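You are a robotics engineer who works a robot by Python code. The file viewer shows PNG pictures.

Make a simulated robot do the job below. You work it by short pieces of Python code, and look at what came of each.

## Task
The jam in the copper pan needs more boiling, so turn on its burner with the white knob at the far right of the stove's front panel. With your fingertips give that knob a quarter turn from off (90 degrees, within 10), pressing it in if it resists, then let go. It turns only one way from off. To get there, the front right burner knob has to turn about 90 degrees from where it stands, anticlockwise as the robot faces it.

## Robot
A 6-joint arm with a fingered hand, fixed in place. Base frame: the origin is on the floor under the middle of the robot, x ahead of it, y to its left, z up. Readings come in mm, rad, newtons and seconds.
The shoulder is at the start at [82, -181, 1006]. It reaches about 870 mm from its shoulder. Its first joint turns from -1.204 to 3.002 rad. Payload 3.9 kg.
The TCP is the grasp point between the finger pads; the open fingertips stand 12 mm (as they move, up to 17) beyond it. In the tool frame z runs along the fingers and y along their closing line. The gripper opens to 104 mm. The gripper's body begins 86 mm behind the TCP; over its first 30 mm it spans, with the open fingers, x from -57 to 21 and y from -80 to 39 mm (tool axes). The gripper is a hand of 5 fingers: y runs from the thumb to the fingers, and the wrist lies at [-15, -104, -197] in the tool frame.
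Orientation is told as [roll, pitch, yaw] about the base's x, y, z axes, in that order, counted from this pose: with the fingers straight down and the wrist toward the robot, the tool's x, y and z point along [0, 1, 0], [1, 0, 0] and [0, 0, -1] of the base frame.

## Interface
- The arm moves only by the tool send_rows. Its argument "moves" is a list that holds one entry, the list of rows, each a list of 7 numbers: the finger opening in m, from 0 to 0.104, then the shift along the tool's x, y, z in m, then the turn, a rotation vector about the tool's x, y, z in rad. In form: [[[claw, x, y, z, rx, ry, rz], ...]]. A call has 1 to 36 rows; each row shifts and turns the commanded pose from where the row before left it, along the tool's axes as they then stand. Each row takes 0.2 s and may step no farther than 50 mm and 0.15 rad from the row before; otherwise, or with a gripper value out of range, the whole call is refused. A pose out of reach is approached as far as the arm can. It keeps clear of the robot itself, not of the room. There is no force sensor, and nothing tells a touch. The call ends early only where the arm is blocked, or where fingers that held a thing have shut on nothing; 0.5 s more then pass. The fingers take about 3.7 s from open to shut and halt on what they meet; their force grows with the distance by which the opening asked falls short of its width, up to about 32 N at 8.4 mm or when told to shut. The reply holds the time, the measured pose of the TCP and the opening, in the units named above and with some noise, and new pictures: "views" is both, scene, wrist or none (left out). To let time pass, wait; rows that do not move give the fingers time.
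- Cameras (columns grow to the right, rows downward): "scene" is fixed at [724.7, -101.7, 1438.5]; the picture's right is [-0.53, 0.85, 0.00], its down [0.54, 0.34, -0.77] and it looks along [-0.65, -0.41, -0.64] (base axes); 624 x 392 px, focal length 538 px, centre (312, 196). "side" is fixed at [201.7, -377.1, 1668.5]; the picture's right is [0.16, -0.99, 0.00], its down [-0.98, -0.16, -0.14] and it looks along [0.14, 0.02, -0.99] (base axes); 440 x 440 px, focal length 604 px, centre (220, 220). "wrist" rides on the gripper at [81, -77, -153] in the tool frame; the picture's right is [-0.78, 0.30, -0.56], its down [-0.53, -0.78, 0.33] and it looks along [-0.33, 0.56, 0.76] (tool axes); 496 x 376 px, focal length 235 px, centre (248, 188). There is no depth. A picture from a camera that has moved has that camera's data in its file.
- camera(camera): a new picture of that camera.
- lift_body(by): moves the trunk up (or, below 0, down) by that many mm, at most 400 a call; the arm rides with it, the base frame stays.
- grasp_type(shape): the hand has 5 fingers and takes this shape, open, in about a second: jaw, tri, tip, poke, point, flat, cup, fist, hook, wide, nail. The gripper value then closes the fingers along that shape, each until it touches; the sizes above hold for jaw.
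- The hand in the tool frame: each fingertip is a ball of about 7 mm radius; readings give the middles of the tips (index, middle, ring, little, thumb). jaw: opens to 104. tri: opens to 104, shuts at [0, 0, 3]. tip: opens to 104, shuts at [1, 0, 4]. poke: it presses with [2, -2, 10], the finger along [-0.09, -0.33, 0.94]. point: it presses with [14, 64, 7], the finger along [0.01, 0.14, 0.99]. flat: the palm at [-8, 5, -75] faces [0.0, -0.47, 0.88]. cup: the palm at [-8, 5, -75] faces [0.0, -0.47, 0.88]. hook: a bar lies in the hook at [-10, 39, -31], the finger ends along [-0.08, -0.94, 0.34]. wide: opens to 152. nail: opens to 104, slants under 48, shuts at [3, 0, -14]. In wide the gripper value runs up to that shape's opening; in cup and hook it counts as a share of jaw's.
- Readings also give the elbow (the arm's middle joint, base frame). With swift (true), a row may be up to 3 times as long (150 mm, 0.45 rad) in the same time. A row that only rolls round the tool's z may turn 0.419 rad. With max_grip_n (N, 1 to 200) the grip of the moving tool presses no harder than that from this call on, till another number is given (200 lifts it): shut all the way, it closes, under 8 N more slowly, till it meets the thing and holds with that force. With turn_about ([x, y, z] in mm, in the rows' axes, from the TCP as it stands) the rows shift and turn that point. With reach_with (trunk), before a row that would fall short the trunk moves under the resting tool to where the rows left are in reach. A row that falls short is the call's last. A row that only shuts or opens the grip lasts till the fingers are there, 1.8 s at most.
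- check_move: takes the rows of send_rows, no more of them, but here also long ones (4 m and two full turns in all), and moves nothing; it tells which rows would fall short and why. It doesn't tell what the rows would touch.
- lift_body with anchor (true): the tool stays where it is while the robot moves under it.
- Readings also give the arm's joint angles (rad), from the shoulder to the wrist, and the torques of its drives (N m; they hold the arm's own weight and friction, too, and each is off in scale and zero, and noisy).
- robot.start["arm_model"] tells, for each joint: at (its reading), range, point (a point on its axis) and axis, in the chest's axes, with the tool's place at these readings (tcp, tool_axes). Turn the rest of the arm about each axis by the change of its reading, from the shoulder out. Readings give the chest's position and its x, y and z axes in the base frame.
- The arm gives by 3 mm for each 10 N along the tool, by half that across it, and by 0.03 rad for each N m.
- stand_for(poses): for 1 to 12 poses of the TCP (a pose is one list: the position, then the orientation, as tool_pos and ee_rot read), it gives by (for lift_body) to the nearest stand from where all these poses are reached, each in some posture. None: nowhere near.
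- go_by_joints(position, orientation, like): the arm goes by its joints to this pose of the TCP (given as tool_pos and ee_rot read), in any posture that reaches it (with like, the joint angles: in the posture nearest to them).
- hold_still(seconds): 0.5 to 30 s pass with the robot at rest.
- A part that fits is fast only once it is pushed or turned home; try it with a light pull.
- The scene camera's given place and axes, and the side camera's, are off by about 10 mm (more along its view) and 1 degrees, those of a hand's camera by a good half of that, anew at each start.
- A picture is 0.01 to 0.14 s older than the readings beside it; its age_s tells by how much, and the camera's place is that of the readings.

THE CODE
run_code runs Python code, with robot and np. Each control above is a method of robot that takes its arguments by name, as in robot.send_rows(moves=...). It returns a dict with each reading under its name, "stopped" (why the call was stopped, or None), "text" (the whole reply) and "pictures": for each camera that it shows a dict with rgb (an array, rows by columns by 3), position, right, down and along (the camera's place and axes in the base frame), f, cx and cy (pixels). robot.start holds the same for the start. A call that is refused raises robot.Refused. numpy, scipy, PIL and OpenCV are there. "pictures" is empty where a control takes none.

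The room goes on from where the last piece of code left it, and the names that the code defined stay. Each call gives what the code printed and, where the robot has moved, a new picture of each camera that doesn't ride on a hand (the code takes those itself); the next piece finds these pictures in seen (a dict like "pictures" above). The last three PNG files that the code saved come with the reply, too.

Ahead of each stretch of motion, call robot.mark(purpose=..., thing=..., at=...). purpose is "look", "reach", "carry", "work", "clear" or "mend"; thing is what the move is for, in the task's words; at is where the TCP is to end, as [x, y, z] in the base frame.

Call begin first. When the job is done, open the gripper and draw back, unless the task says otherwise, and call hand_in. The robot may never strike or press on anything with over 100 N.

Request:
begin()

```text
The code runs in /workdir/runs/start0.
t: 0.0
tool_pos: [253.2, -357.6, 1106.7]
ee_rot: [0.0, 0.002, 0.0]
opening: 103.7
shape: jaw
fingertips: [[5.4, 57.7, 3.5], [-10.8, 59.0, 4.6], [-27.9, 58.3, 0.7], [-42.3, 56.7, -19.1], [-0.1, -59.2, 1.5]]
joint angles: [1.538, 1.923, 0.0, 2.311, 2.229, -1.808, 0.707]
joint torques: [-0.72, 4.07, -0.03, -4.45, -1.05, 0.59, -0.01]
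elbow: [-17.2, -489.7, 1069.3]
trunk travel left (down, up): [-130.0, 328.0]
chest position: [45.0, -3.2, 1016.0]
chest axes: [[0.9612, 0.0012, -0.2759], [-0.0002, 1.0, 0.0037], [0.2759, -0.0035, 0.9612]]
at 0 s; pictures: scene, side
```

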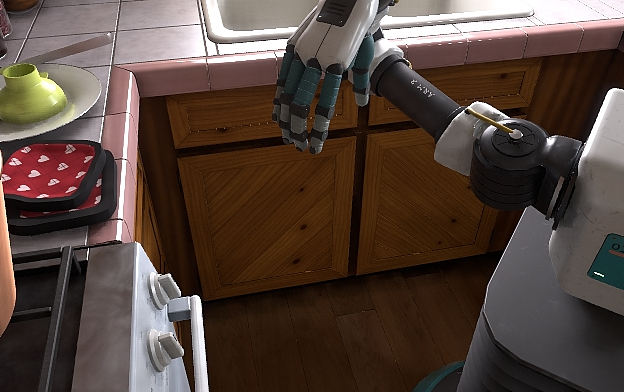

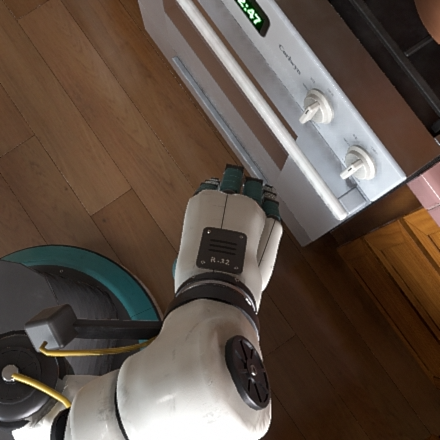

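```python
from PIL import Image
import cv2, json
print({k:v for k,v in robot.start.items() if k not in('pictures','text')})
P={}
for c in ['scene','side','wrist']:
    r=robot.camera(camera=c)
    p=r['pictures'][c]; P[c]=p
    print(c,{k:v for k,v in p.items() if k!='rgb'})
    im=Image.fromarray(p['rgb']); im.resize((im.width*2,im.height*2),Image.LANCZOS).save(c+'.png')
```

```text
{'stopped': None, 't': 0.0, 'tool_pos': [253.2, -357.6, 1106.7], 'ee_rot': [0.0, 0.002, 0.0], 'opening': 103.7, 'shape': 'jaw', 'fingertips': [[5.4, 57.7, 3.5], [-10.8, 59.0, 4.6], [-27.9, 58.3, 0.7], [-42.3, 56.7, -19.1], [-0.1, -59.2, 1.5]], 'joint angles': [1.538, 1.923, 0.0, 2.311, 2.229, -1.808, 0.707], 'joint torques': [-0.72, 4.07, -0.03, -4.45, -1.05, 0.59, -0.01], 'elbow': [-17.2, -489.7, 1069.3], 'trunk travel left (down, up)': [-130.0, 328.0], 'chest position': [45.0, -3.2, 1016.0], 'chest axes': [[0.9612, 0.0012, -0.2759], [-0.0002, 1.0, 0.0037], [0.2759, -0.0035, 0.9612]], 'arm_model': {'at': [1.53694, 1.923, 0.0, 2.31116, 2.22809, -1.80764, 0.70651], 'range': [[-1.15192, 2.96706], [-0.40143, 2.56563], [0.0, 0.0], [0.03491, 2.51327], [-2.86234, 2.86234], [-2.00713, 2.00713], [-3.00197, 3.00197]], 'point': [[38.8, -107.9, 1.3], [38.8, -177.6, 1.5], [4.4, -270.7, 3.0], [-74.7, -488.0, 36.2], [-56.6, -447.0, 127.3], [20.5, -362.8, 309.6], [64.4, -363.1, 276.6]], 'axis': [[-0.001, -1.0, 0.0035], [-0.0331, -0.0035, -0.9994], [0.0, 0.0, 0.0], [-0.9377, 0.3461, 0.0299], [0.2577, 0.6355, 0.7278], [0.3886, -0.7579, 0.5241], [0.7995, -0.0055, -0.6006]], 'slides': [False, False, False, False, False, False, False], 'tcp': [175.5, -349.2, 149.0], 'tool_axes': [[0.0018, 1.0, -0.0067], [0.9609, 0.0001, 0.277], [0.277, -0.007, -0.9608]]}}
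scene {'position': array([ 724.7, -101.7, 1438.5]), 'right': array([-0.5313,  0.8472,  0.    ]), 'down': array([ 0.5421,  0.3399, -0.7685]), 'along': array([-0.6511, -0.4083, -0.6399]), 'f': 538.5, 'cx': 312.0, 'cy': 196.0, 'age_s': 0.069}
side {'position': array([ 201.7, -377.1, 1668.5]), 'right': array([ 0.1623, -0.9867,  0.    ]), 'down': array([-0.9771, -0.1607, -0.1391]), 'along': array([ 0.1373,  0.0226, -0.9903]), 'f': 604.4, 'cx': 220.0, 'cy': 220.0, 'age_s': 0.048}
wrist {'position': array([ 177.1, -276.6, 1259.1]), 'right': array([ 0.2964, -0.7767,  0.5558]), 'down': array([-0.7768, -0.5345, -0.3328]), 'along': array([ 0.5556, -0.3331, -0.7618]), 'f': 235.1, 'cx': 248.0, 'cy': 188.0, 'age_s': 0.054}
at 0 s; pictures: scene.png, side.png, wrist.png
```

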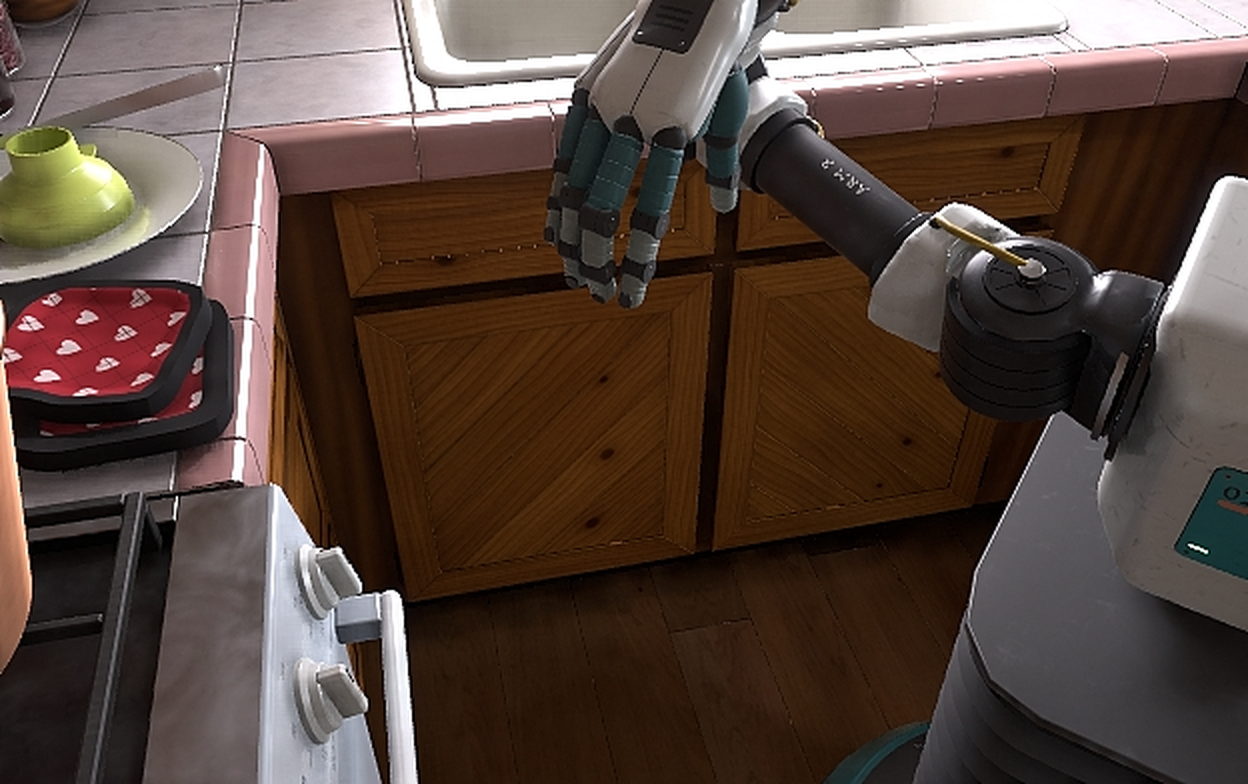

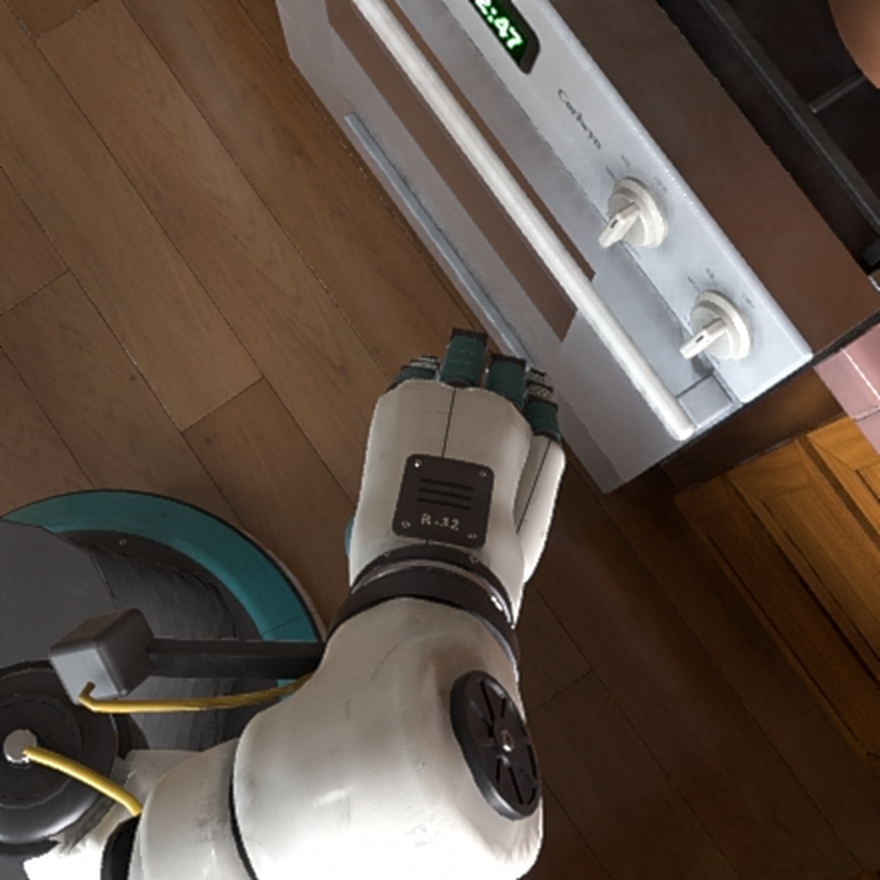

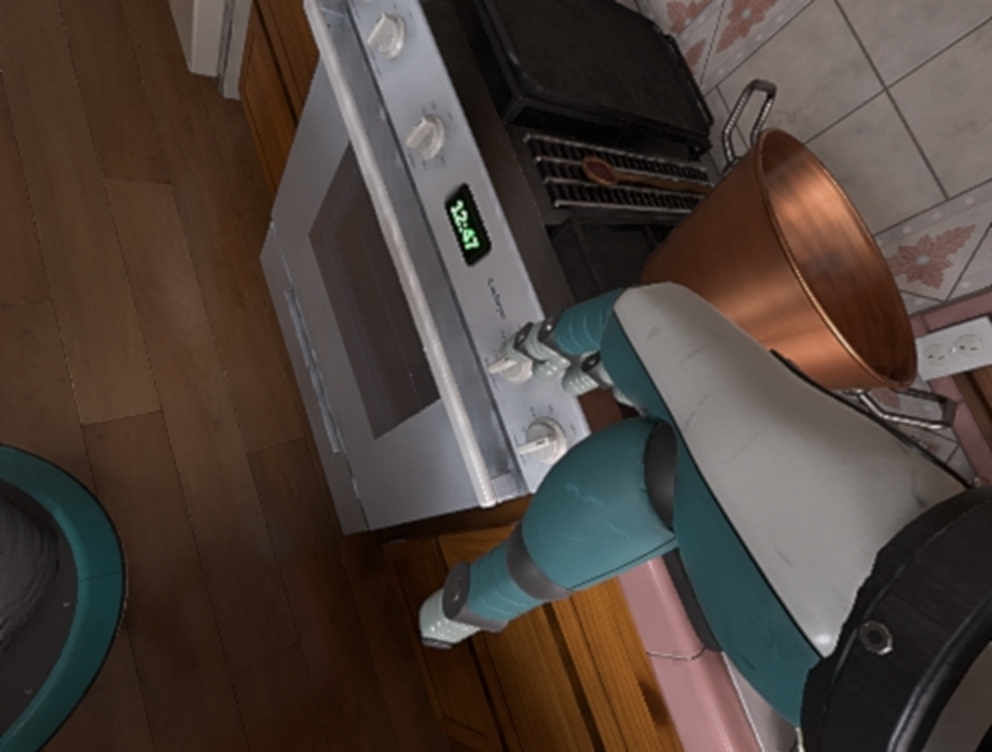

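```python
def crop(p,box,s,name,grid=True):
    from PIL import ImageDraw
    im=Image.fromarray(p['rgb']).crop(box); im=im.resize((im.width*s,im.height*s),Image.BICUBIC)
    if grid:
        d=ImageDraw.Draw(im)
        for x in range((box[0]//10+1)*10,box[2],10):
            d.line([((x-box[0])*s,0),((x-box[0])*s,8)],fill='yellow'); d.text(((x-box[0])*s+2,8),str(x),fill='yellow')
        for y in range((box[1]//10+1)*10,box[3],10):
            d.line([(0,(y-box[1])*s),(8,(y-box[1])*s)],fill='yellow'); d.text((10,(y-box[1])*s-4),str(y),fill='yellow')
    im.save(name)
def avg(c,n=8):
    ps=[robot.camera(camera=c)['pictures'][c] for i in range(n)]
    p=dict(ps[0]); p['rgb']=np.mean([q['rgb'] for q in ps],0).round().astype(np.uint8)
    for k in ['position','right','down','along']: p[k]=np.mean([q[k] for q in ps],0)
    return p
for c in P: P[c]=avg(c,4)
crop(P['scene'],(120,230,220,392),7,'a.png')
crop(P['side'],(280,70,420,240),7,'b.png')
crop(P['wrist'],(220,160,310,260),10,'c.png')
```

```text
at 0 s; pictures: a.png, b.png, c.png
```

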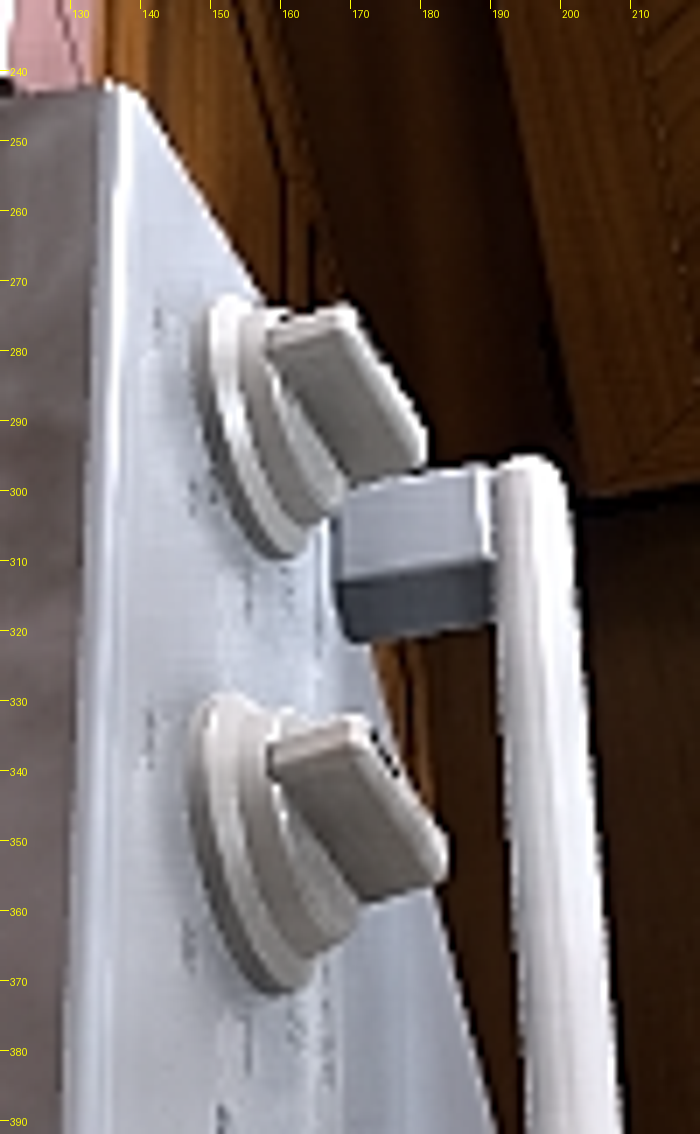

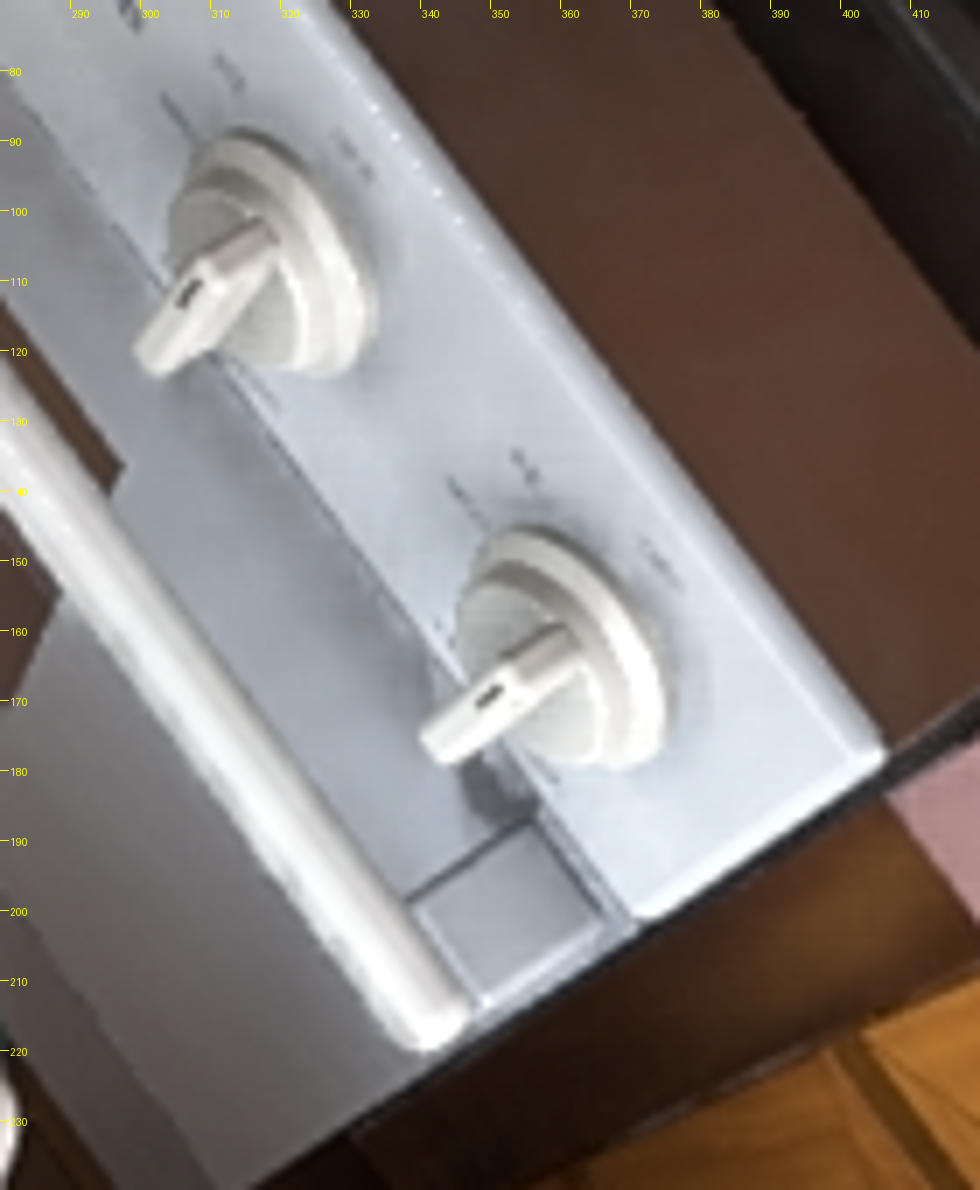

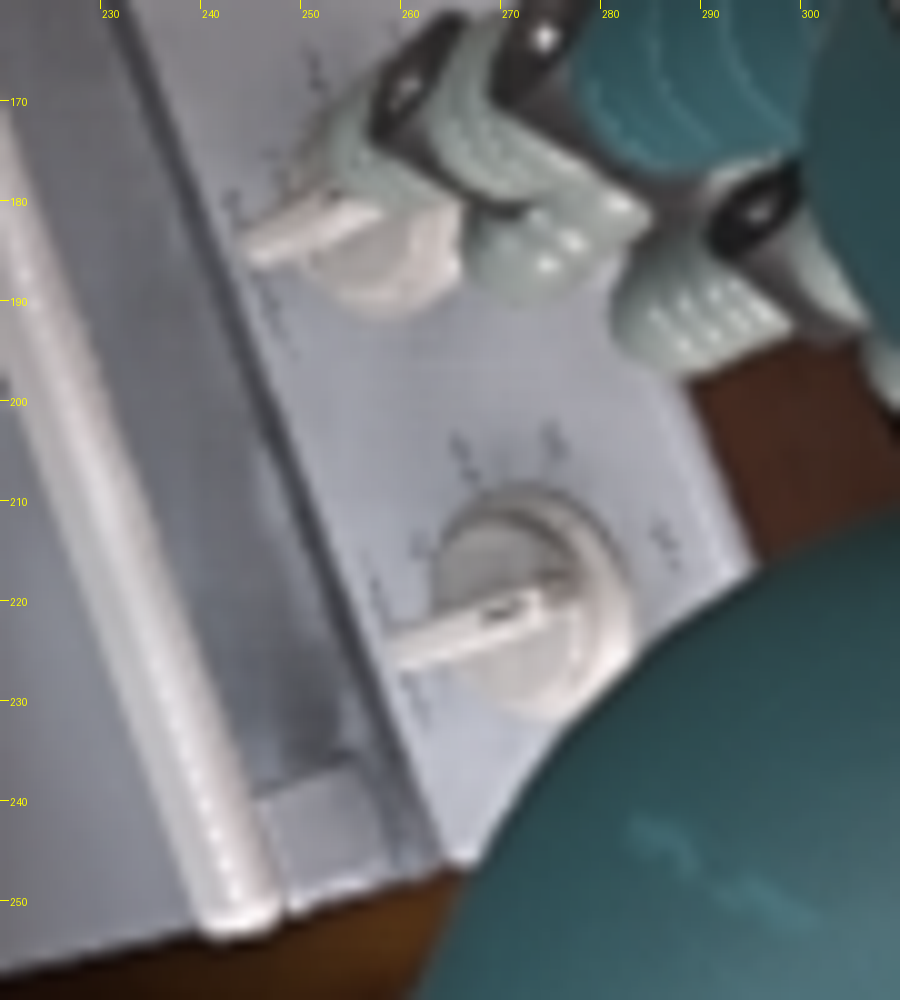

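```python
np.set_printoptions(precision=3,suppress=True)
def ray(p,uv):
    d=np.array(p['along'])+np.array(p['right'])*(uv[0]-p['cx'])/p['f']+np.array(p['down'])*(uv[1]-p['cy'])/p['f']
    return np.array(p['position'],float),d/np.linalg.norm(d)
def proj(p,X):
    v=np.array(X)-p['position']; z=v@p['along']
    return np.stack([p['cx']+p['f']*(v@p['right'])/z,p['cy']+p['f']*(v@p['down'])/z],-1)
def tri(obs,PP=None):
    PP=PP or P
    A=np.zeros((3,3));b=np.zeros(3)
    for c,uv in obs.items():
        o,d=ray(PP[c],uv);M=np.eye(3)-np.outer(d,d);A+=M;b+=M@o
    X=np.linalg.solve(A,b)
    return X,{c:(proj(PP[c],X)-uv).round(1) for c,uv in obs.items()}
F={'k1top':dict(scene=(168.5,275.5),side=(352.5,167),wrist=(273,220)),
'k1bot':dict(scene=(180.3,294),side=(341.5,177),wrist=(259,225.3)),
'k1root':dict(scene=(158.5,278.5),side=(361.5,160.5),wrist=(277,218.8)),
'k2top':dict(scene=(170.5,334.5),side=(309.5,108.5)),
'k2bot':dict(scene=(183,353),side=(300.5,122),wrist=(244.5,185)),
'k2mark':dict(scene=(175,337.5),side=(307,111.7)),
'k2root':dict(scene=(158.5,338),side=(318,102.5)),
'ptr':dict(scene=(137,242.5),side=(406,178)),
'pbr':dict(side=(371.5,201.5),wrist=(265,247)),
'hend':dict(scene=(196,296),side=(343,218),wrist=(244,253)),
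'postA':dict(scene=(168,313),side=(356.3,187),wrist=(255,235.3)),
'postB':dict(scene=(190,310),side=(338.3,199),wrist=(245.5,240)),
}
X={}
for k,o in F.items():
    X[k],e=tri(o);print(k,X[k].round(1),e)
```

```text
k1top [ 411.8 -520.6  891.2] {'scene': array([3.4, 1.2]), 'side': array([ 1. , -3.4]), 'wrist': array([1.1, 1.7])}
k1bot [ 405.6 -514.5  851.3] {'scene': array([2.7, 0.8]), 'side': array([ 0.7, -3. ]), 'wrist': array([0.8, 1.5])}
k1root [ 422.  -531.   888.8] {'scene': array([2.6, 1.1]), 'side': array([ 0.4, -2.6]), 'wrist': array([1.1, 1.4])}
k2top [ 479.5 -455.3  889.3] {'scene': array([2.4, 0.3]), 'side': array([ 1.9, -1.1])}
k2bot [ 474.3 -447.2  850.3] {'scene': array([2.7, 0.4]), 'side': array([ 0.5, -2.9]), 'wrist': array([0.6, 1.4])}
k2mark [ 476.8 -452.9  881.9] {'scene': array([1.9, 0.2]), 'side': array([ 1.5, -0.8])}
k2root [ 490.2 -465.4  887.4] {'scene': array([2.3, 0.3]), 'side': array([ 1.8, -1. ])}
ptr [ 400.8 -588.2  910.1] {'scene': array([2.1, 0.4]), 'side': array([ 2. , -1.1])}
pbr [ 383.8 -565.2  817.6] {'side': array([-0.9, -2.1]), 'wrist': array([0.2, 1.4])}
hend [ 360.1 -536.8  785.4] {'scene': array([2.9, 1.1]), 'side': array([ 1.1, -2.2]), 'wrist': array([1. , 1.2])}
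postA [ 409.7 -547.8  790.6] {'scene': array([2.6, 0.8]), 'side': array([ 0.4, -3.3]), 'wrist': array([0.8, 1.7])}
postB [ 387.1 -525.4  789.7] {'scene': array([2.3, 0.3]), 'side': array([ 1.2, -2.7]), 'wrist': array([0.2, 1.2])}
at 0 s; pictures: none, as the robot has not moved
```

```python
from scipy.spatial.transform import Rotation as Rot, Slerp
from scipy.optimize import least_squares
R0=np.array([[0,1,0],[1,0,0],[0,0,-1.]]).T
def R_of(e): return Rot.from_euler('xyz',e).as_matrix()@R0
def e_of(R): return Rot.from_matrix(R@R0.T).as_euler('xyz')
def frame(az,tilt):
    h=np.array([-np.sin(az),np.cos(az),0]); n=h*np.cos(tilt)+np.array([0,0,np.sin(tilt)])
    r=np.array([-np.cos(az),-np.sin(az),0]); u=np.cross(n,r)
    return r,u,n
r_,u_,n_=frame(np.radians(44),np.radians(15)); print(r_,u_,n_)
def Rtool(th,fr=None):
    r,u,n=fr or (r_,u_,n_)
    R=np.stack([u,r,-n],1)
    return Rot.from_rotvec(n*np.radians(th)).as_matrix()@R
K=(X['k1top']+X['k1bot'])/2
for nm,ths in [('A',[0,30,60,90]),('B',[180,210,240,270])]:
    poses=[list(K-5*n_)+list(e_of(Rtool(t))) for t in ths]+[list(K+60*n_)+list(e_of(Rtool(t))) for t in (ths[0],ths[-1])]
    try: print(nm,robot.stand_for(poses=[[float(x) for x in p] for p in poses])['text'])
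    except Exception as e: print(e)
am=robot.start['arm_model']
def fk(q,cp,cR,full=False):
    R=np.eye(3);t=np.zeros(3);pts=[]
    for i in range(7):
        a=np.array(am['axis'][i]);p=np.array(am['point'][i])
        pts.append(cR@(R@p+t)+cp)
        if i==2: continue
        Ri=Rot.from_rotvec(a/np.linalg.norm(a)*(q[i]-am['at'][i])).as_matrix()
        t=R@(p-Ri@p)+t;R=R@Ri
    pos=cR@(R@np.array(am['tcp'])+t)+cp; RR=cR@R@np.array(am['tool_axes']).T
    return (pos,RR,pts) if full else (pos,RR)
cp=np.array(robot.start['chest position']);cR=np.array(robot.start['chest axes']).T
q0=np.array(robot.start['joint angles'])
print(fk(q0,cp,cR,True))
idx=[0,1,3,4,5,6];lo=np.array(am['range'])[idx,0];hi=np.array(am['range'])[idx,1]
def ik(pos,R,q,cp,cR):
    def f(x):
        qq=np.zeros(7);qq[idx]=x;p,RR=fk(qq,cp,cR)
        return np.r_[p-pos,200*Rot.from_matrix(RR@R.T).as_rotvec()]
    s=least_squares(f,np.clip(q[idx],lo+1e-4,hi-1e-4),bounds=(lo,hi));qq=np.zeros(7);qq[idx]=s.x
    return qq,np.linalg.norm(s.fun)
rng=np.random.default_rng(0)
for dz in (0,100,200,300):
  for th in (0,90,180,270):
    sols=[]
    for k in range(12):
        q=np.zeros(7);q[idx]=rng.uniform(lo,hi)
        q,e=ik(K,Rtool(th),q,cp+[0,0,dz],cR)
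        if e<1 and not any(np.abs(q-s).max()<.05 for s in sols): sols.append(q)
    print(dz,th,[s.round(2).tolist() for s in sols])
```

```text
[-0.719 -0.695  0.   ] [ 0.18  -0.186  0.966] [-0.671  0.695  0.259]
A by: 100.0
B by: 300.0
(array([ 254.637, -352.615, 1109.605]), array([[-0.   ,  1.   ,  0.001],
       [ 1.   ,  0.   , -0.003],
       [-0.003,  0.001, -1.   ]]), [array([  82.675, -111.058, 1006.145]), array([  82.744, -180.759, 1006.08 ]), array([  50.1  , -273.905, 1016.633]), array([ -16.784, -491.416, 1069.494]), array([  25.65 , -450.727, 1152.271]), array([ 149.911, -367.092, 1306.65 ]), array([ 183.015, -367.195, 1262.826])])
0 0 [[-0.38, 2.42, 0.0, 2.16, -2.21, 1.72, 0.95], [0.24, 0.66, 0.0, 2.19, -0.76, -1.92, 2.59]]
0 90 []
0 180 []
0 270 []
100 0 [[0.1, 0.5, 0.0, 2.0, -0.88, -1.71, 2.81]]
100 90 [[-0.45, 1.0, 0.0, 1.86, -1.32, -1.4, 2.27], [-0.52, 1.31, 0.0, 2.25, 2.06, 1.72, -1.14]]
100 180 []
100 270 []
200 0 [[0.03, 0.69, 0.0, 2.05, 2.43, 1.79, -0.25], [-1.15, 2.46, 0.0, 2.07, 0.8, -1.7, -1.52]]
200 90 [[-0.29, 0.69, 0.0, 1.95, 1.62, 1.21, -1.11], [-0.24, 0.67, 0.0, 1.52, -1.69, -1.2, 2.46]]
200 180 []
200 270 []
300 0 [[0.07, 0.46, 0.0, 1.75, 2.23, 1.53, -0.12], [0.1, 0.28, 0.0, 1.37, -1.14, -1.35, -2.96]]
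300 90 [[-0.09, 0.4, 0.0, 1.51, 1.23, 1.1, -0.8], [-0.05, 0.49, 0.0, 1.09, -1.99, -1.21, 2.75]]
300 180 [[-0.44, 1.02, 0.0, 1.46, -2.01, -0.56, 1.72], [-0.5, 1.03, 0.0, 1.87, 1.76, 0.57, -2.15]]
300 270 [[-1.08, 1.98, 0.0, 1.91, -0.07, -0.87, -0.35], [-0.17, 0.69, 0.0, 1.92, -0.01, -1.11, -1.91], [-0.17, 1.14, 0.0, 1.85, -2.79, 1.02, 1.37]]
at 0 s; pictures: scene, side
```

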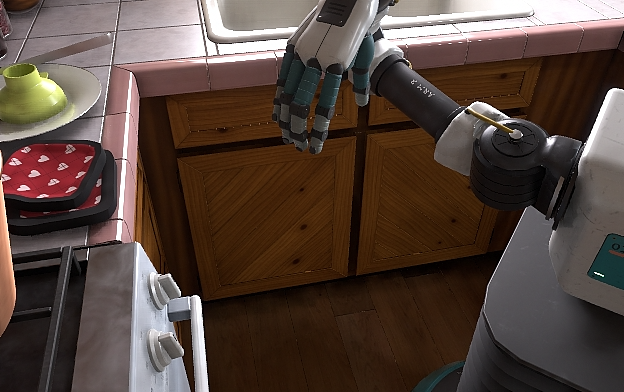

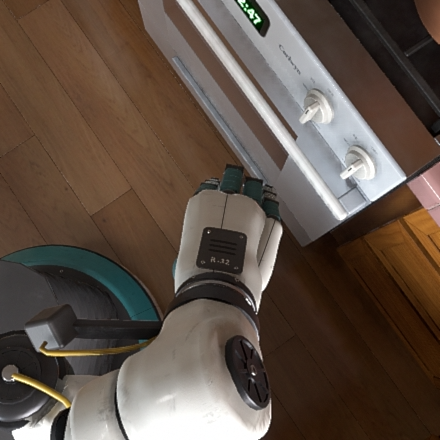

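```python
AX=np.array(am['axis']);AX[idx]/=np.linalg.norm(AX[idx],axis=1)[:,None];PT=np.array(am['point']);AT=np.array(am['at']);TC=np.array(am['tcp']);TA=np.array(am['tool_axes']).T
U,_,V=np.linalg.svd(TA);TA=U@V
def sk(a): return np.array([[0,-a[2],a[1]],[a[2],0,-a[0]],[-a[1],a[0],0]])
SK=[sk(a) for a in AX];SK2=[s@s for s in SK];I3=np.eye(3)
def fkj(q,cp,cR):
    R=cR.copy();t=cp.copy();pts=[];axs=[]
    for i in idx:
        pts.append(R@PT[i]+t);axs.append(R@AX[i]);d=q[i]-AT[i]
        Ri=I3+np.sin(d)*SK[i]+(1-np.cos(d))*SK2[i]
        t=R@(PT[i]-Ri@PT[i])+t;R=R@Ri
    pos=R@TC+t;pts=np.array(pts);axs=np.array(axs)
    J=np.vstack([np.cross(axs,pos-pts).T,200*axs.T])
    return pos,R@TA,J,pts
def ik2(pos,R,q,cp,cR,it=60):
    q=q.copy()
    for k in range(it):
        p,RR,J,_=fkj(q,cp,cR)
        e=np.r_[pos-p,200*cv2.Rodrigues(R@RR.T)[0].ravel()]
        if np.linalg.norm(e)<.05:break
        dq=J.T@np.linalg.solve(J@J.T+25*np.eye(6),e);m=np.abs(dq).max()
        if m>.4:dq*=.4/m
        q[idx]=np.clip(q[idx]+dq,lo,hi)
    return q,np.linalg.norm(e)
def allsol(pos,R,cp,cR,n=40):
    sols=[]
    for k in range(n):
        q=np.zeros(7);q[idx]=rng.uniform(lo,hi)
        q,e=ik2(pos,R,q,cp,cR)
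        if e<1 and not any(np.abs(q-s).max()<.05 for s in sols): sols.append(q)
    return sols
def margin(q): return min((q[idx]-lo).min(),(hi-q[idx]).min())
for dz,pit in ((100,16),(100,11),(150,16),(150,8),(200,16),(200,6),(300,16),(300,1)):
  c=cp+[-(16-pit)*2.8,0,dz];Rc=Rot.from_euler('y',pit,degrees=True).as_matrix()
  for th0 in (0,180):
    for s in allsol(K,Rtool(th0),c,Rc):
        q=s;ok=True;mm=margin(q);sv=1e9
        for th in range(th0,th0+101,5):
            q,e=ik2(K,Rtool(th),q,c,Rc);mm=min(mm,margin(q));sv=min(sv,np.linalg.svd(fkj(q,c,Rc)[2])[1][-1])
            if e>1: ok=False;break
        if ok: print(dz,pit,th0,s.round(2),q.round(2),'m %.2f sv %.0f'%(mm,sv),fkj(s,c,Rc)[3][2].round(),fkj(q,c,Rc)[3][2].round())
```

```text
100 16 0 [ 0.1   0.49  0.    2.   -0.89 -1.7   2.81] [-0.56  1.14  0.    1.86 -1.3  -1.43  2.23] m 0.19 sv 38 [  59. -339.  815.] [  -0. -482.  994.]
100 11 0 [ 0.06  0.46  0.    1.95 -0.91 -1.67  2.79] [-0.55  1.06  0.    1.83 -1.35 -1.34  2.19] m 0.21 sv 49 [  59. -329.  813.] [ -18. -470.  972.]
150 16 0 [ 0.06  0.42  0.    1.87 -0.95 -1.6   2.92] [-0.4   0.88  0.    1.7  -1.53 -1.23  2.27] m 0.08 sv 78 [  48. -317.  856.] [ -26. -437.  975.]
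150 16 0 [ 0.05  0.83  0.    2.17  2.55  1.93 -0.27] [-0.45  1.01  0.    2.12  1.82  1.38 -1.26] m 0.08 sv 52 [  61. -427.  934.] [ -13. -462. 1007.]
150 8 0 [-0.    0.39  0.    1.8  -0.98 -1.56  2.91] [-0.44  0.82  0.    1.65 -1.58 -1.15  2.26] m 0.09 sv 81 [  48. -306.  855.] [ -37. -424.  958.]
150 8 0 [-0.02  0.75  0.    2.11  2.49  1.87 -0.34] [-0.49  0.92  0.    2.07  1.79  1.26 -1.29] m 0.14 sv 58 [  52. -407.  918.] [ -32. -445.  984.]
200 16 0 [ 0.03  0.68  0.    2.05  2.42  1.79 -0.25] [-0.34  0.74  0.    1.96  1.6   1.17 -1.19] m 0.22 sv 63 [  49. -390.  951.] [ -34. -405.  991.]
200 6 0 [-0.05  0.6   0.    1.97  2.37  1.72 -0.3 ] [-0.41  0.68  0.    1.89  1.57  1.08 -1.21] m 0.29 sv 62 [  42. -370.  940.] [ -44. -389.  975.]
300 16 0 [ 0.07  0.46  0.    1.74  2.23  1.53 -0.12] [-0.12  0.43  0.    1.52  1.17  1.05 -0.88] m 0.48 sv 58 [  51. -327. 1010.] [  -7. -319. 1018.]
300 16 180 [-0.43  1.01  0.    1.46 -2.02 -0.56  1.72] [-0.1   0.59  0.    1.89 -0.1  -1.22 -2.11] m 0.58 sv 11 [  -9. -462. 1156.] [   9. -365. 1040.]
300 1 0 [-0.05  0.39  0.    1.59  2.17  1.47 -0.13] [-0.24  0.38  0.    1.38  1.1   1.   -0.85] m 0.54 sv 53 [  50. -309. 1010.] [  -7. -305. 1013.]
300 1 180 [-0.51  0.93  0.    1.38 -2.22 -0.42  1.82] [-0.19  0.49  0.    1.75 -0.14 -1.21 -2.23] m 0.61 sv 7 [ -31. -447. 1132.] [  11. -337. 1025.]
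at 0 s; pictures: none, as the robot has not moved
```

```python
p0=np.array(robot.start['tool_pos']);Rs=R_of(robot.start['ee_rot'])
def chest(dz,k=16/328):
    pit=16-k*dz
    return cp+[-(16-pit)*2.8,0,dz],Rot.from_euler('y',pit,degrees=True).as_matrix()
pre=K+60*n_
print('rot',np.degrees(Rot.from_matrix(Rtool(0)@Rs.T).magnitude()))
for dz in (120,220):
    c,Rc=chest(dz)
    qs,e=ik2(p0+[0,0,dz],Rs,q0,c,Rc);print('dz',dz,qs,e)
    sl=Slerp([0,1],Rot.from_matrix([Rs,Rtool(0)]));q=qs
    for i,s in enumerate(np.linspace(0,1,41)):
        p=(p0+[0,0,dz])*(1-s)+pre*s
        q,e=ik2(p,sl(s).as_matrix(),q,c,Rc)
        if i%4==0:print('  cart',round(s,2),q.round(2),round(e,1),fkj(q,c,Rc)[3][2].round())
    for sol in allsol(pre,Rtool(0),c,Rc,60):
        print(' sol',sol.round(2),margin(sol))
        for s in np.linspace(0,1,7):
            p,R,J,pts=fkj(qs*(1-s)+sol*s,c,Rc);print('     ',p.round(),R[:,2].round(2),pts[2].round(),pts[4].round())
def row(pa,Ra,pb,Rb,g):
    return [float(g)]+list(map(float,Ra.T@(pb-pa)/1000))+list(map(float,Rot.from_matrix(Ra.T@Rb).as_rotvec()))
print(robot.check_move(moves=[[row(p0,Rs,pre,Rtool(0),.05),row(pre,Rtool(0),K,Rtool(0),.05)]])['text'])
# room points
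def onz(p,uv,z):
    o,d=ray(p,uv);return o+d*(z-o[2])/d[2]
for uv in [(138,75),(300,58),(600,28),(135,230)]: print(uv,onz(P['scene'],uv,905))
```

```text
rot 145.48929266488577
dz 120 [ 1.348  1.962  0.     2.312  2.179 -1.727  0.672] 7.326544016190097
  cart 0.0 [ 1.35  1.96  0.    2.31  2.18 -1.73  0.67] 7.3 [ -38. -486. 1208.]
  cart 0.1 [ 1.34  1.99  0.    2.51  1.91 -1.59  0.91] 63.8 [ -43. -483. 1212.]
  cart 0.2 [ 1.29  1.94  0.    2.51  1.75 -1.59  1.27] 106.8 [ -27. -489. 1211.]
  cart 0.3 [ 1.29  1.54  0.    2.51  1.53 -2.01  1.68] 133.2 [  89. -512. 1154.]
  cart 0.4 [ 1.01  1.39  0.    2.51  1.29 -2.01  2.06] 185.5 [ 132. -506. 1113.]
  cart 0.5 [-0.57  1.47  0.    2.51 -0.31 -2.01  2.28] 166.1 [  65. -510. 1086.]
  cart 0.6 [-0.66  1.4   0.    2.51 -0.69 -2.01  2.4 ] 99.8 [  45. -507. 1071.]
  cart 0.7 [-0.75  1.4   0.    2.51 -0.64 -2.01  2.81] 47.4 [  39. -507. 1074.]
  cart 0.8 [-0.71  1.32  0.    2.51 -0.5  -2.01  3.  ] 27.6 [  23. -502. 1058.]
  cart 0.9 [-1.01  1.76  0.    2.5  -0.13 -2.01  3.  ] 207.9 [ 137. -506. 1128.]
  cart 1.0 [-1.04  1.95  0.    2.47  0.24 -2.01  3.  ] 303.3 [ 193. -488. 1146.]
 sol [-0.06  0.33  0.    2.08 -1.05 -1.67  2.76] 0.24628576495950316
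      [ 257. -356. 1233.] [ 0.01 -0.03 -1.  ] [ -38. -486. 1208.] [ 152. -365. 1430.]
      [ 376. -394. 1223.] [ 0.17  0.06 -0.98] [  53. -509. 1179.] [ 241. -384. 1401.]
      [ 474. -426. 1181.] [ 0.39  0.14 -0.91] [ 122. -508. 1112.] [ 315. -393. 1335.]
      [ 531. -459. 1109.] [ 0.61  0.11 -0.78] [ 155. -483. 1023.] [ 363. -389. 1239.]
      [ 530. -488. 1020.] [ 0.77 -0.09 -0.63] [ 145. -435.  931.] [ 376. -366. 1127.]
      [ 469. -499.  937.] [ 0.79 -0.4  -0.47] [  96. -369.  858.] [ 356. -324. 1018.]
      [ 368. -476.  887.] [ 0.67 -0.69 -0.26] [  22. -289.  819.] [ 309. -264.  923.]
 sol [-0.98  2.33  0.    2.41  0.8  -1.95 -1.57] 0.05498186535665117
      [ 257. -356. 1233.] [ 0.01 -0.03 -1.  ] [ -38. -486. 1208.] [ 152. -365. 1430.]
      [ 284. -418. 1182.] [-0.28 -0.42 -0.86] [ -14. -478. 1256.] [ 244. -357. 1393.]
      [ 299. -471. 1144.] [-0.42 -0.75 -0.51] [  32. -468. 1294.] [ 321. -345. 1327.]
      [ 321. -506. 1111.] [-0.29 -0.95 -0.1 ] [  95. -457. 1313.] [ 374. -328. 1236.]
      [ 352. -519. 1065.] [ 0.06 -0.99  0.14] [ 168. -446. 1304.] [ 393. -309. 1128.]
      [ 377. -508.  990.] [ 0.46 -0.89  0.07] [ 237. -433. 1264.] [ 371. -287. 1019.]
      [ 368. -476.  887.] [ 0.67 -0.69 -0.26] [ 289. -420. 1196.] [ 309. -264.  923.]
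dz 220 [ 1.441  1.564  0.     2.32   2.074 -2.007  0.871] 5.488553360686613
  cart 0.0 [ 1.44  1.56  0.    2.32  2.07 -2.01  0.87] 5.5 [  62. -512. 1264.]
  cart 0.1 [ 1.38  1.54  0.    2.51  1.79 -2.    1.04] 71.6 [  70. -512. 1261.]
  cart 0.2 [ 1.29  1.49  0.    2.51  1.6  -2.    1.37] 120.8 [  90. -511. 1253.]
  cart 0.3 [ 1.04  1.34  0.    2.51  1.42 -2.01  1.73] 164.7 [ 132. -503. 1216.]
  cart 0.4 [ 0.45  0.92  0.    2.51  0.79 -2.01  1.95] 219.1 [ 152. -445. 1058.]
  cart 0.5 [-0.86  1.45  0.    2.51 -0.8  -1.89  2.37] 109.8 [  39. -510. 1188.]
  cart 0.6 [-0.98  1.45  0.    2.51 -0.78 -1.9   2.78] 60.4 [  33. -510. 1190.]
  cart 0.7 [-0.79  1.04  0.    2.46 -0.75 -1.67  2.76] 6.5 [ -57. -466. 1105.]
  cart 0.8 [-0.47  0.49  0.    2.23 -0.98 -1.43  2.59] 0.0 [ -76. -337.  971.]
  cart 0.9 [-0.31  0.31  0.    1.99 -1.1  -1.43  2.79] 0.0 [ -41. -283.  932.]
  cart 1.0 [-0.16  0.23  0.    1.75 -1.14 -1.49  3.  ] 7.6 [   4. -256.  914.]
 sol [-0.18  0.5   0.    2.11  2.24  1.76 -0.33] 0.24993224619429566
      [ 265. -343. 1338.] [ 0.05  0.02 -1.  ] [  62. -512. 1264.] [ 152. -366. 1529.]
      [ 355. -215. 1344.] [ 0.08  0.47 -0.88] [ 121. -506. 1233.] [ 260. -366. 1479.]
      [ 415. -147. 1383.] [ 0.06  0.88 -0.46] [ 159. -491. 1176.] [ 347. -360. 1393.]
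      [ 491. -182. 1401.] [0.22 0.96 0.15] [ 166. -465. 1104.] [ 400. -346. 1279.]
      [ 563. -300. 1316.] [0.62 0.56 0.55] [ 140. -431. 1033.] [ 412. -326. 1153.]
      [ 542. -427. 1113.] [ 0.93 -0.13  0.35] [  82. -389.  976.] [ 380. -298. 1029.]
      [ 368. -476.  887.] [ 0.67 -0.69 -0.26] [   3. -340.  946.] [ 309. -264.  923.]
would fall short: row 1, 2 (row 1: the arm can't take that pose from this posture; short by 274.0 mm and 2.531 rad; another posture of the arm reaches the last pose; with reach_with the robot looks for a place from which the rows are in reach)
fingertips at the last pose, as now bent (base frame): [[372.0, -558.0, 880.0], [369.0, -557.0, 864.0], [363.0, -551.0, 848.0], [349.0, -533.0, 839.0], [454.0, -475.0, 875.0]]
(138, 75) [  38.172 -967.713  905.   ]
(300, 58) [-212.545 -721.105  905.   ]
(600, 28) [-747.723 -183.353  905.   ]
(135, 230) [ 381.982 -617.286  905.   ]
at 0 s; pictures: scene, side
```

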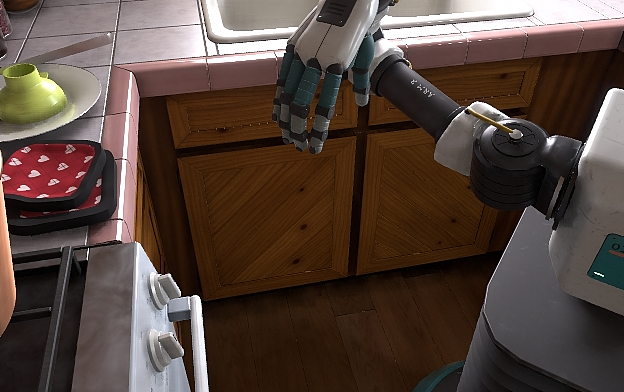

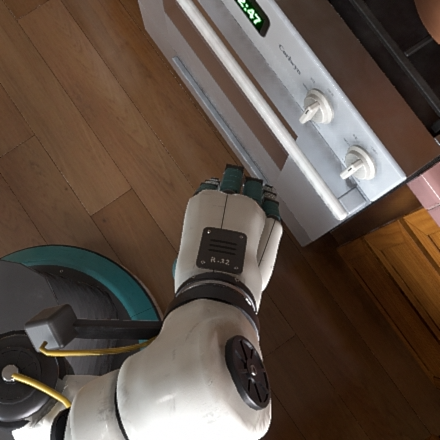

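```python
rim=np.array([(768,131),(759,170),(786,265),(838,345),(903,389),(917,350),(892,275),(842,190),(803,145)])/2
for z in (1020,1050,1080,1110):
    pts=np.array([onz(P['wrist'],uv,z) for uv in rim])
    s=least_squares(lambda x:np.linalg.norm(pts[:,:2]-x[:2],axis=1)-x[2],[600,-600,150])
    a=np.linspace(0,6.28,100);C=np.c_[s.x[0]+s.x[2]*np.cos(a),s.x[1]+s.x[2]*np.sin(a),0*a+z]
    uv=proj(P['scene'],C);h_=np.r_[n_[:2]/np.linalg.norm(n_[:2]),0]
    print(z,s.x,np.abs(s.fun).max(),uv[np.argmax(uv[:,0])],'front edge behind knob by',-((C-K)@h_).max(), 'along',(np.r_[s.x[:2],z]-K)@r_)
crop(P['scene'],(135,260,195,320),16,'a.png')
crop(P['side'],(330,135,390,195),16,'b.png')
crop(P['wrist'],(300,20,496,240),4,'c.png')
```

```text
1020 [1054.118 -967.634  289.572] 21.108744398926262 [-359.781  267.184] front edge behind knob by 482.5418148979657 along -151.59833852557705
1050 [ 944.078 -880.93   253.239] 18.460249996400222 [-259.613  248.777] front edge behind knob by 380.0631731559082 along -132.6721784324933
1080 [ 834.038 -794.225  216.906] 15.811716461179913 [-156.728  217.541] front edge behind knob by 277.58449041780534 along -113.74604615798783
1110 [ 723.998 -707.521  180.573] 13.163190832481774 [-51.791 189.621] front edge behind knob by 175.10581570691605 along -94.81991225894564
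at 0 s; pictures: a.png, b.png, c.png
```

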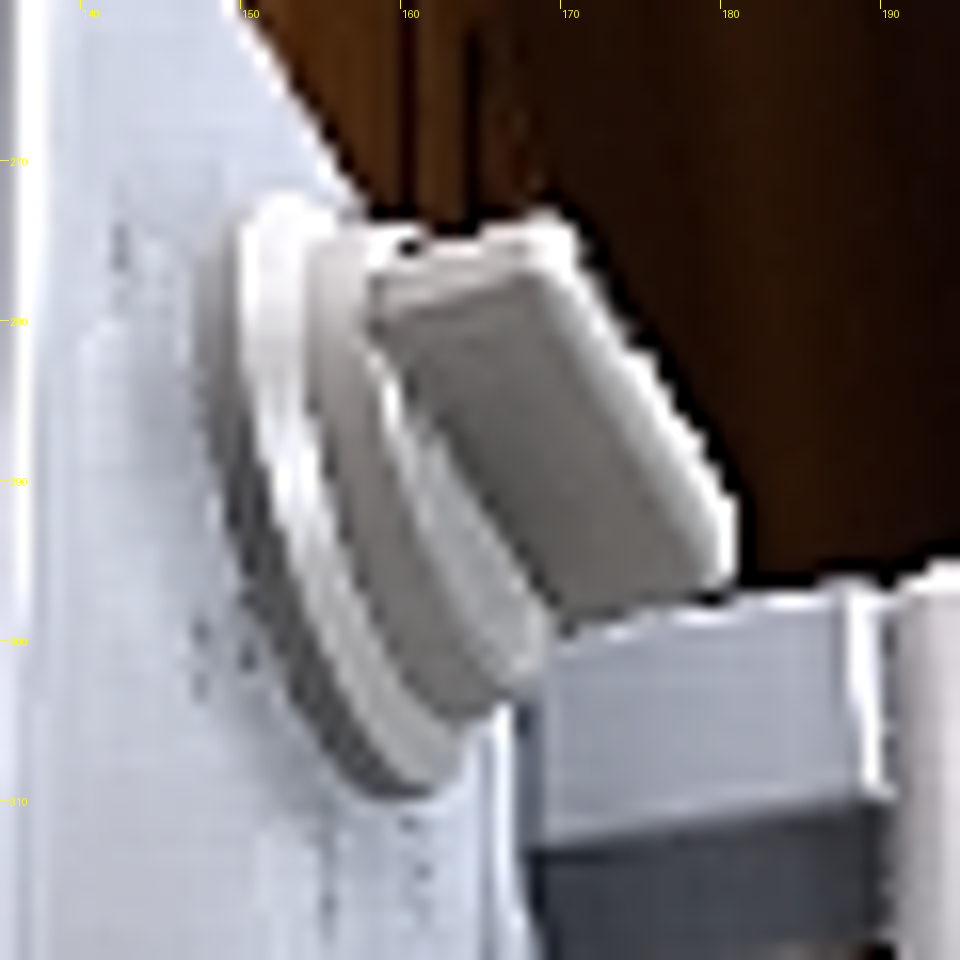

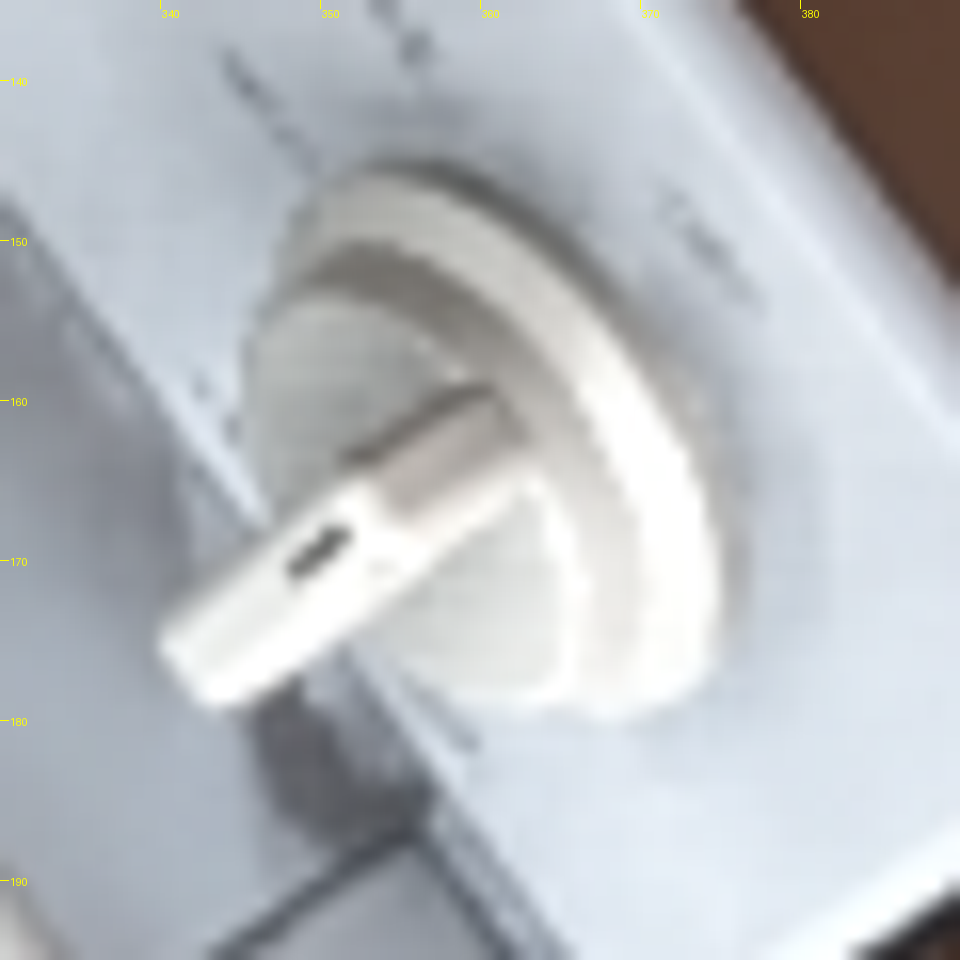

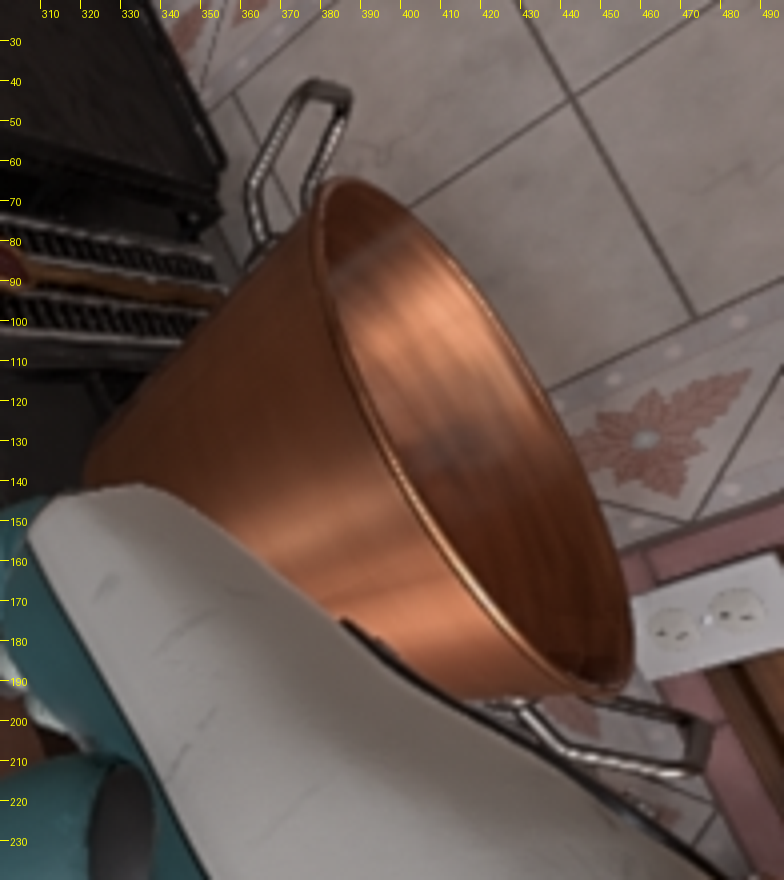

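```python
def RT(th,lean=0,fr=None):
    return Rtool(th,fr)@Rot.from_euler('y',-lean,degrees=True).as_matrix()
print('start det',np.linalg.det(fkj(q0,cp,cR)[2])/1e13, np.linalg.svd(fkj(q0,cp,cR)[2])[1][-1])
for dz in (110,130,150):
  for k in (0,16/328):
    c,Rc=chest(dz,k)
    for lean in (0,):
        q=np.array([0.1,0.49,0,2,-.89,-1.7,2.81])
        out=[]
        for d,th in [(80,0),(40,0),(0,0),(-10,0),(-10,30),(-10,60),(-10,90),(-10,100),(40,100),(80,100)]:
            q,e=ik2(K+d*n_,RT(th,lean),q,c,Rc);J=fkj(q,c,Rc)[2]
            out.append('(%d,%d) e%.0f m%.2f sv%.0f d%.0f'%(d,th,e,margin(q),np.linalg.svd(J)[1][-1],np.linalg.det(J)/1e13))
        print(dz,round(k,3),lean,out)
```

```text
start det 1.5899410743466607 11.421991201182626
110 0 0 ['(80,0) e0 m0.29 sv88 d-10', '(40,0) e0 m0.23 sv87 d-12', '(0,0) e0 m0.17 sv88 d-15', '(-10,0) e0 m0.16 sv89 d-15', '(-10,30) e0 m0.38 sv95 d-17', '(-10,60) e0 m0.55 sv89 d-16', '(-10,90) e0 m0.68 sv66 d-12', '(-10,100) e0 m0.67 sv51 d-10', '(40,100) e0 m0.51 sv39 d-7', '(80,100) e0 m0.43 sv35 d-6']
110 0.049 0 ['(80,0) e0 m0.31 sv95 d-12', '(40,0) e0 m0.24 sv93 d-14', '(0,0) e0 m0.19 sv94 d-16', '(-10,0) e0 m0.17 sv94 d-17', '(-10,30) e0 m0.39 sv97 d-19', '(-10,60) e0 m0.56 sv91 d-18', '(-10,90) e0 m0.73 sv74 d-14', '(-10,100) e0 m0.66 sv62 d-12', '(40,100) e0 m0.52 sv49 d-9', '(80,100) e0 m0.42 sv44 d-8']
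130 0 0 ['(80,0) e0 m0.24 sv95 d-12', '(40,0) e0 m0.18 sv94 d-14', '(0,0) e0 m0.13 sv94 d-16', '(-10,0) e0 m0.11 sv94 d-17', '(-10,30) e0 m0.33 sv98 d-19', '(-10,60) e0 m0.50 sv92 d-18', '(-10,90) e0 m0.68 sv78 d-15', '(-10,100) e0 m0.73 sv68 d-13', '(40,100) e0 m0.59 sv58 d-11', '(80,100) e0 m0.50 sv54 d-9']
130 0.049 0 ['(80,0) e0 m0.25 sv101 d-13', '(40,0) e0 m0.19 sv99 d-16', '(0,0) e0 m0.14 sv98 d-18', '(-10,0) e0 m0.13 sv98 d-19', '(-10,30) e0 m0.34 sv97 d-21', '(-10,60) e0 m0.51 sv91 d-20', '(-10,90) e0 m0.70 sv82 d-17', '(-10,100) e0 m0.71 sv76 d-15', '(40,100) e0 m0.57 sv67 d-12', '(80,100) e0 m0.48 sv62 d-11']
150 0 0 ['(80,0) e0 m0.18 sv101 d-13', '(40,0) e0 m0.12 sv99 d-15', '(0,0) e0 m0.08 sv98 d-18', '(-10,0) e0 m0.07 sv98 d-19', '(-10,30) e0 m0.28 sv97 d-21', '(-10,60) e0 m0.45 sv92 d-21', '(-10,90) e0 m0.64 sv84 d-18', '(-10,100) e0 m0.71 sv78 d-16', '(40,100) e0 m0.65 sv73 d-13', '(80,100) e0 m0.56 sv70 d-12']
150 0.049 0 ['(80,0) e0 m0.19 sv103 d-15', '(40,0) e0 m0.14 sv102 d-17', '(0,0) e0 m0.09 sv100 d-20', '(-10,0) e0 m0.08 sv100 d-21', '(-10,30) e0 m0.28 sv96 d-23', '(-10,60) e0 m0.46 sv90 d-22', '(-10,90) e0 m0.65 sv83 d-19', '(-10,100) e0 m0.73 sv80 d-17', '(40,100) e0 m0.61 sv81 d-15', '(80,100) e0 m0.52 sv78 d-13']
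at 0 s; pictures: none, as the robot has not moved
```

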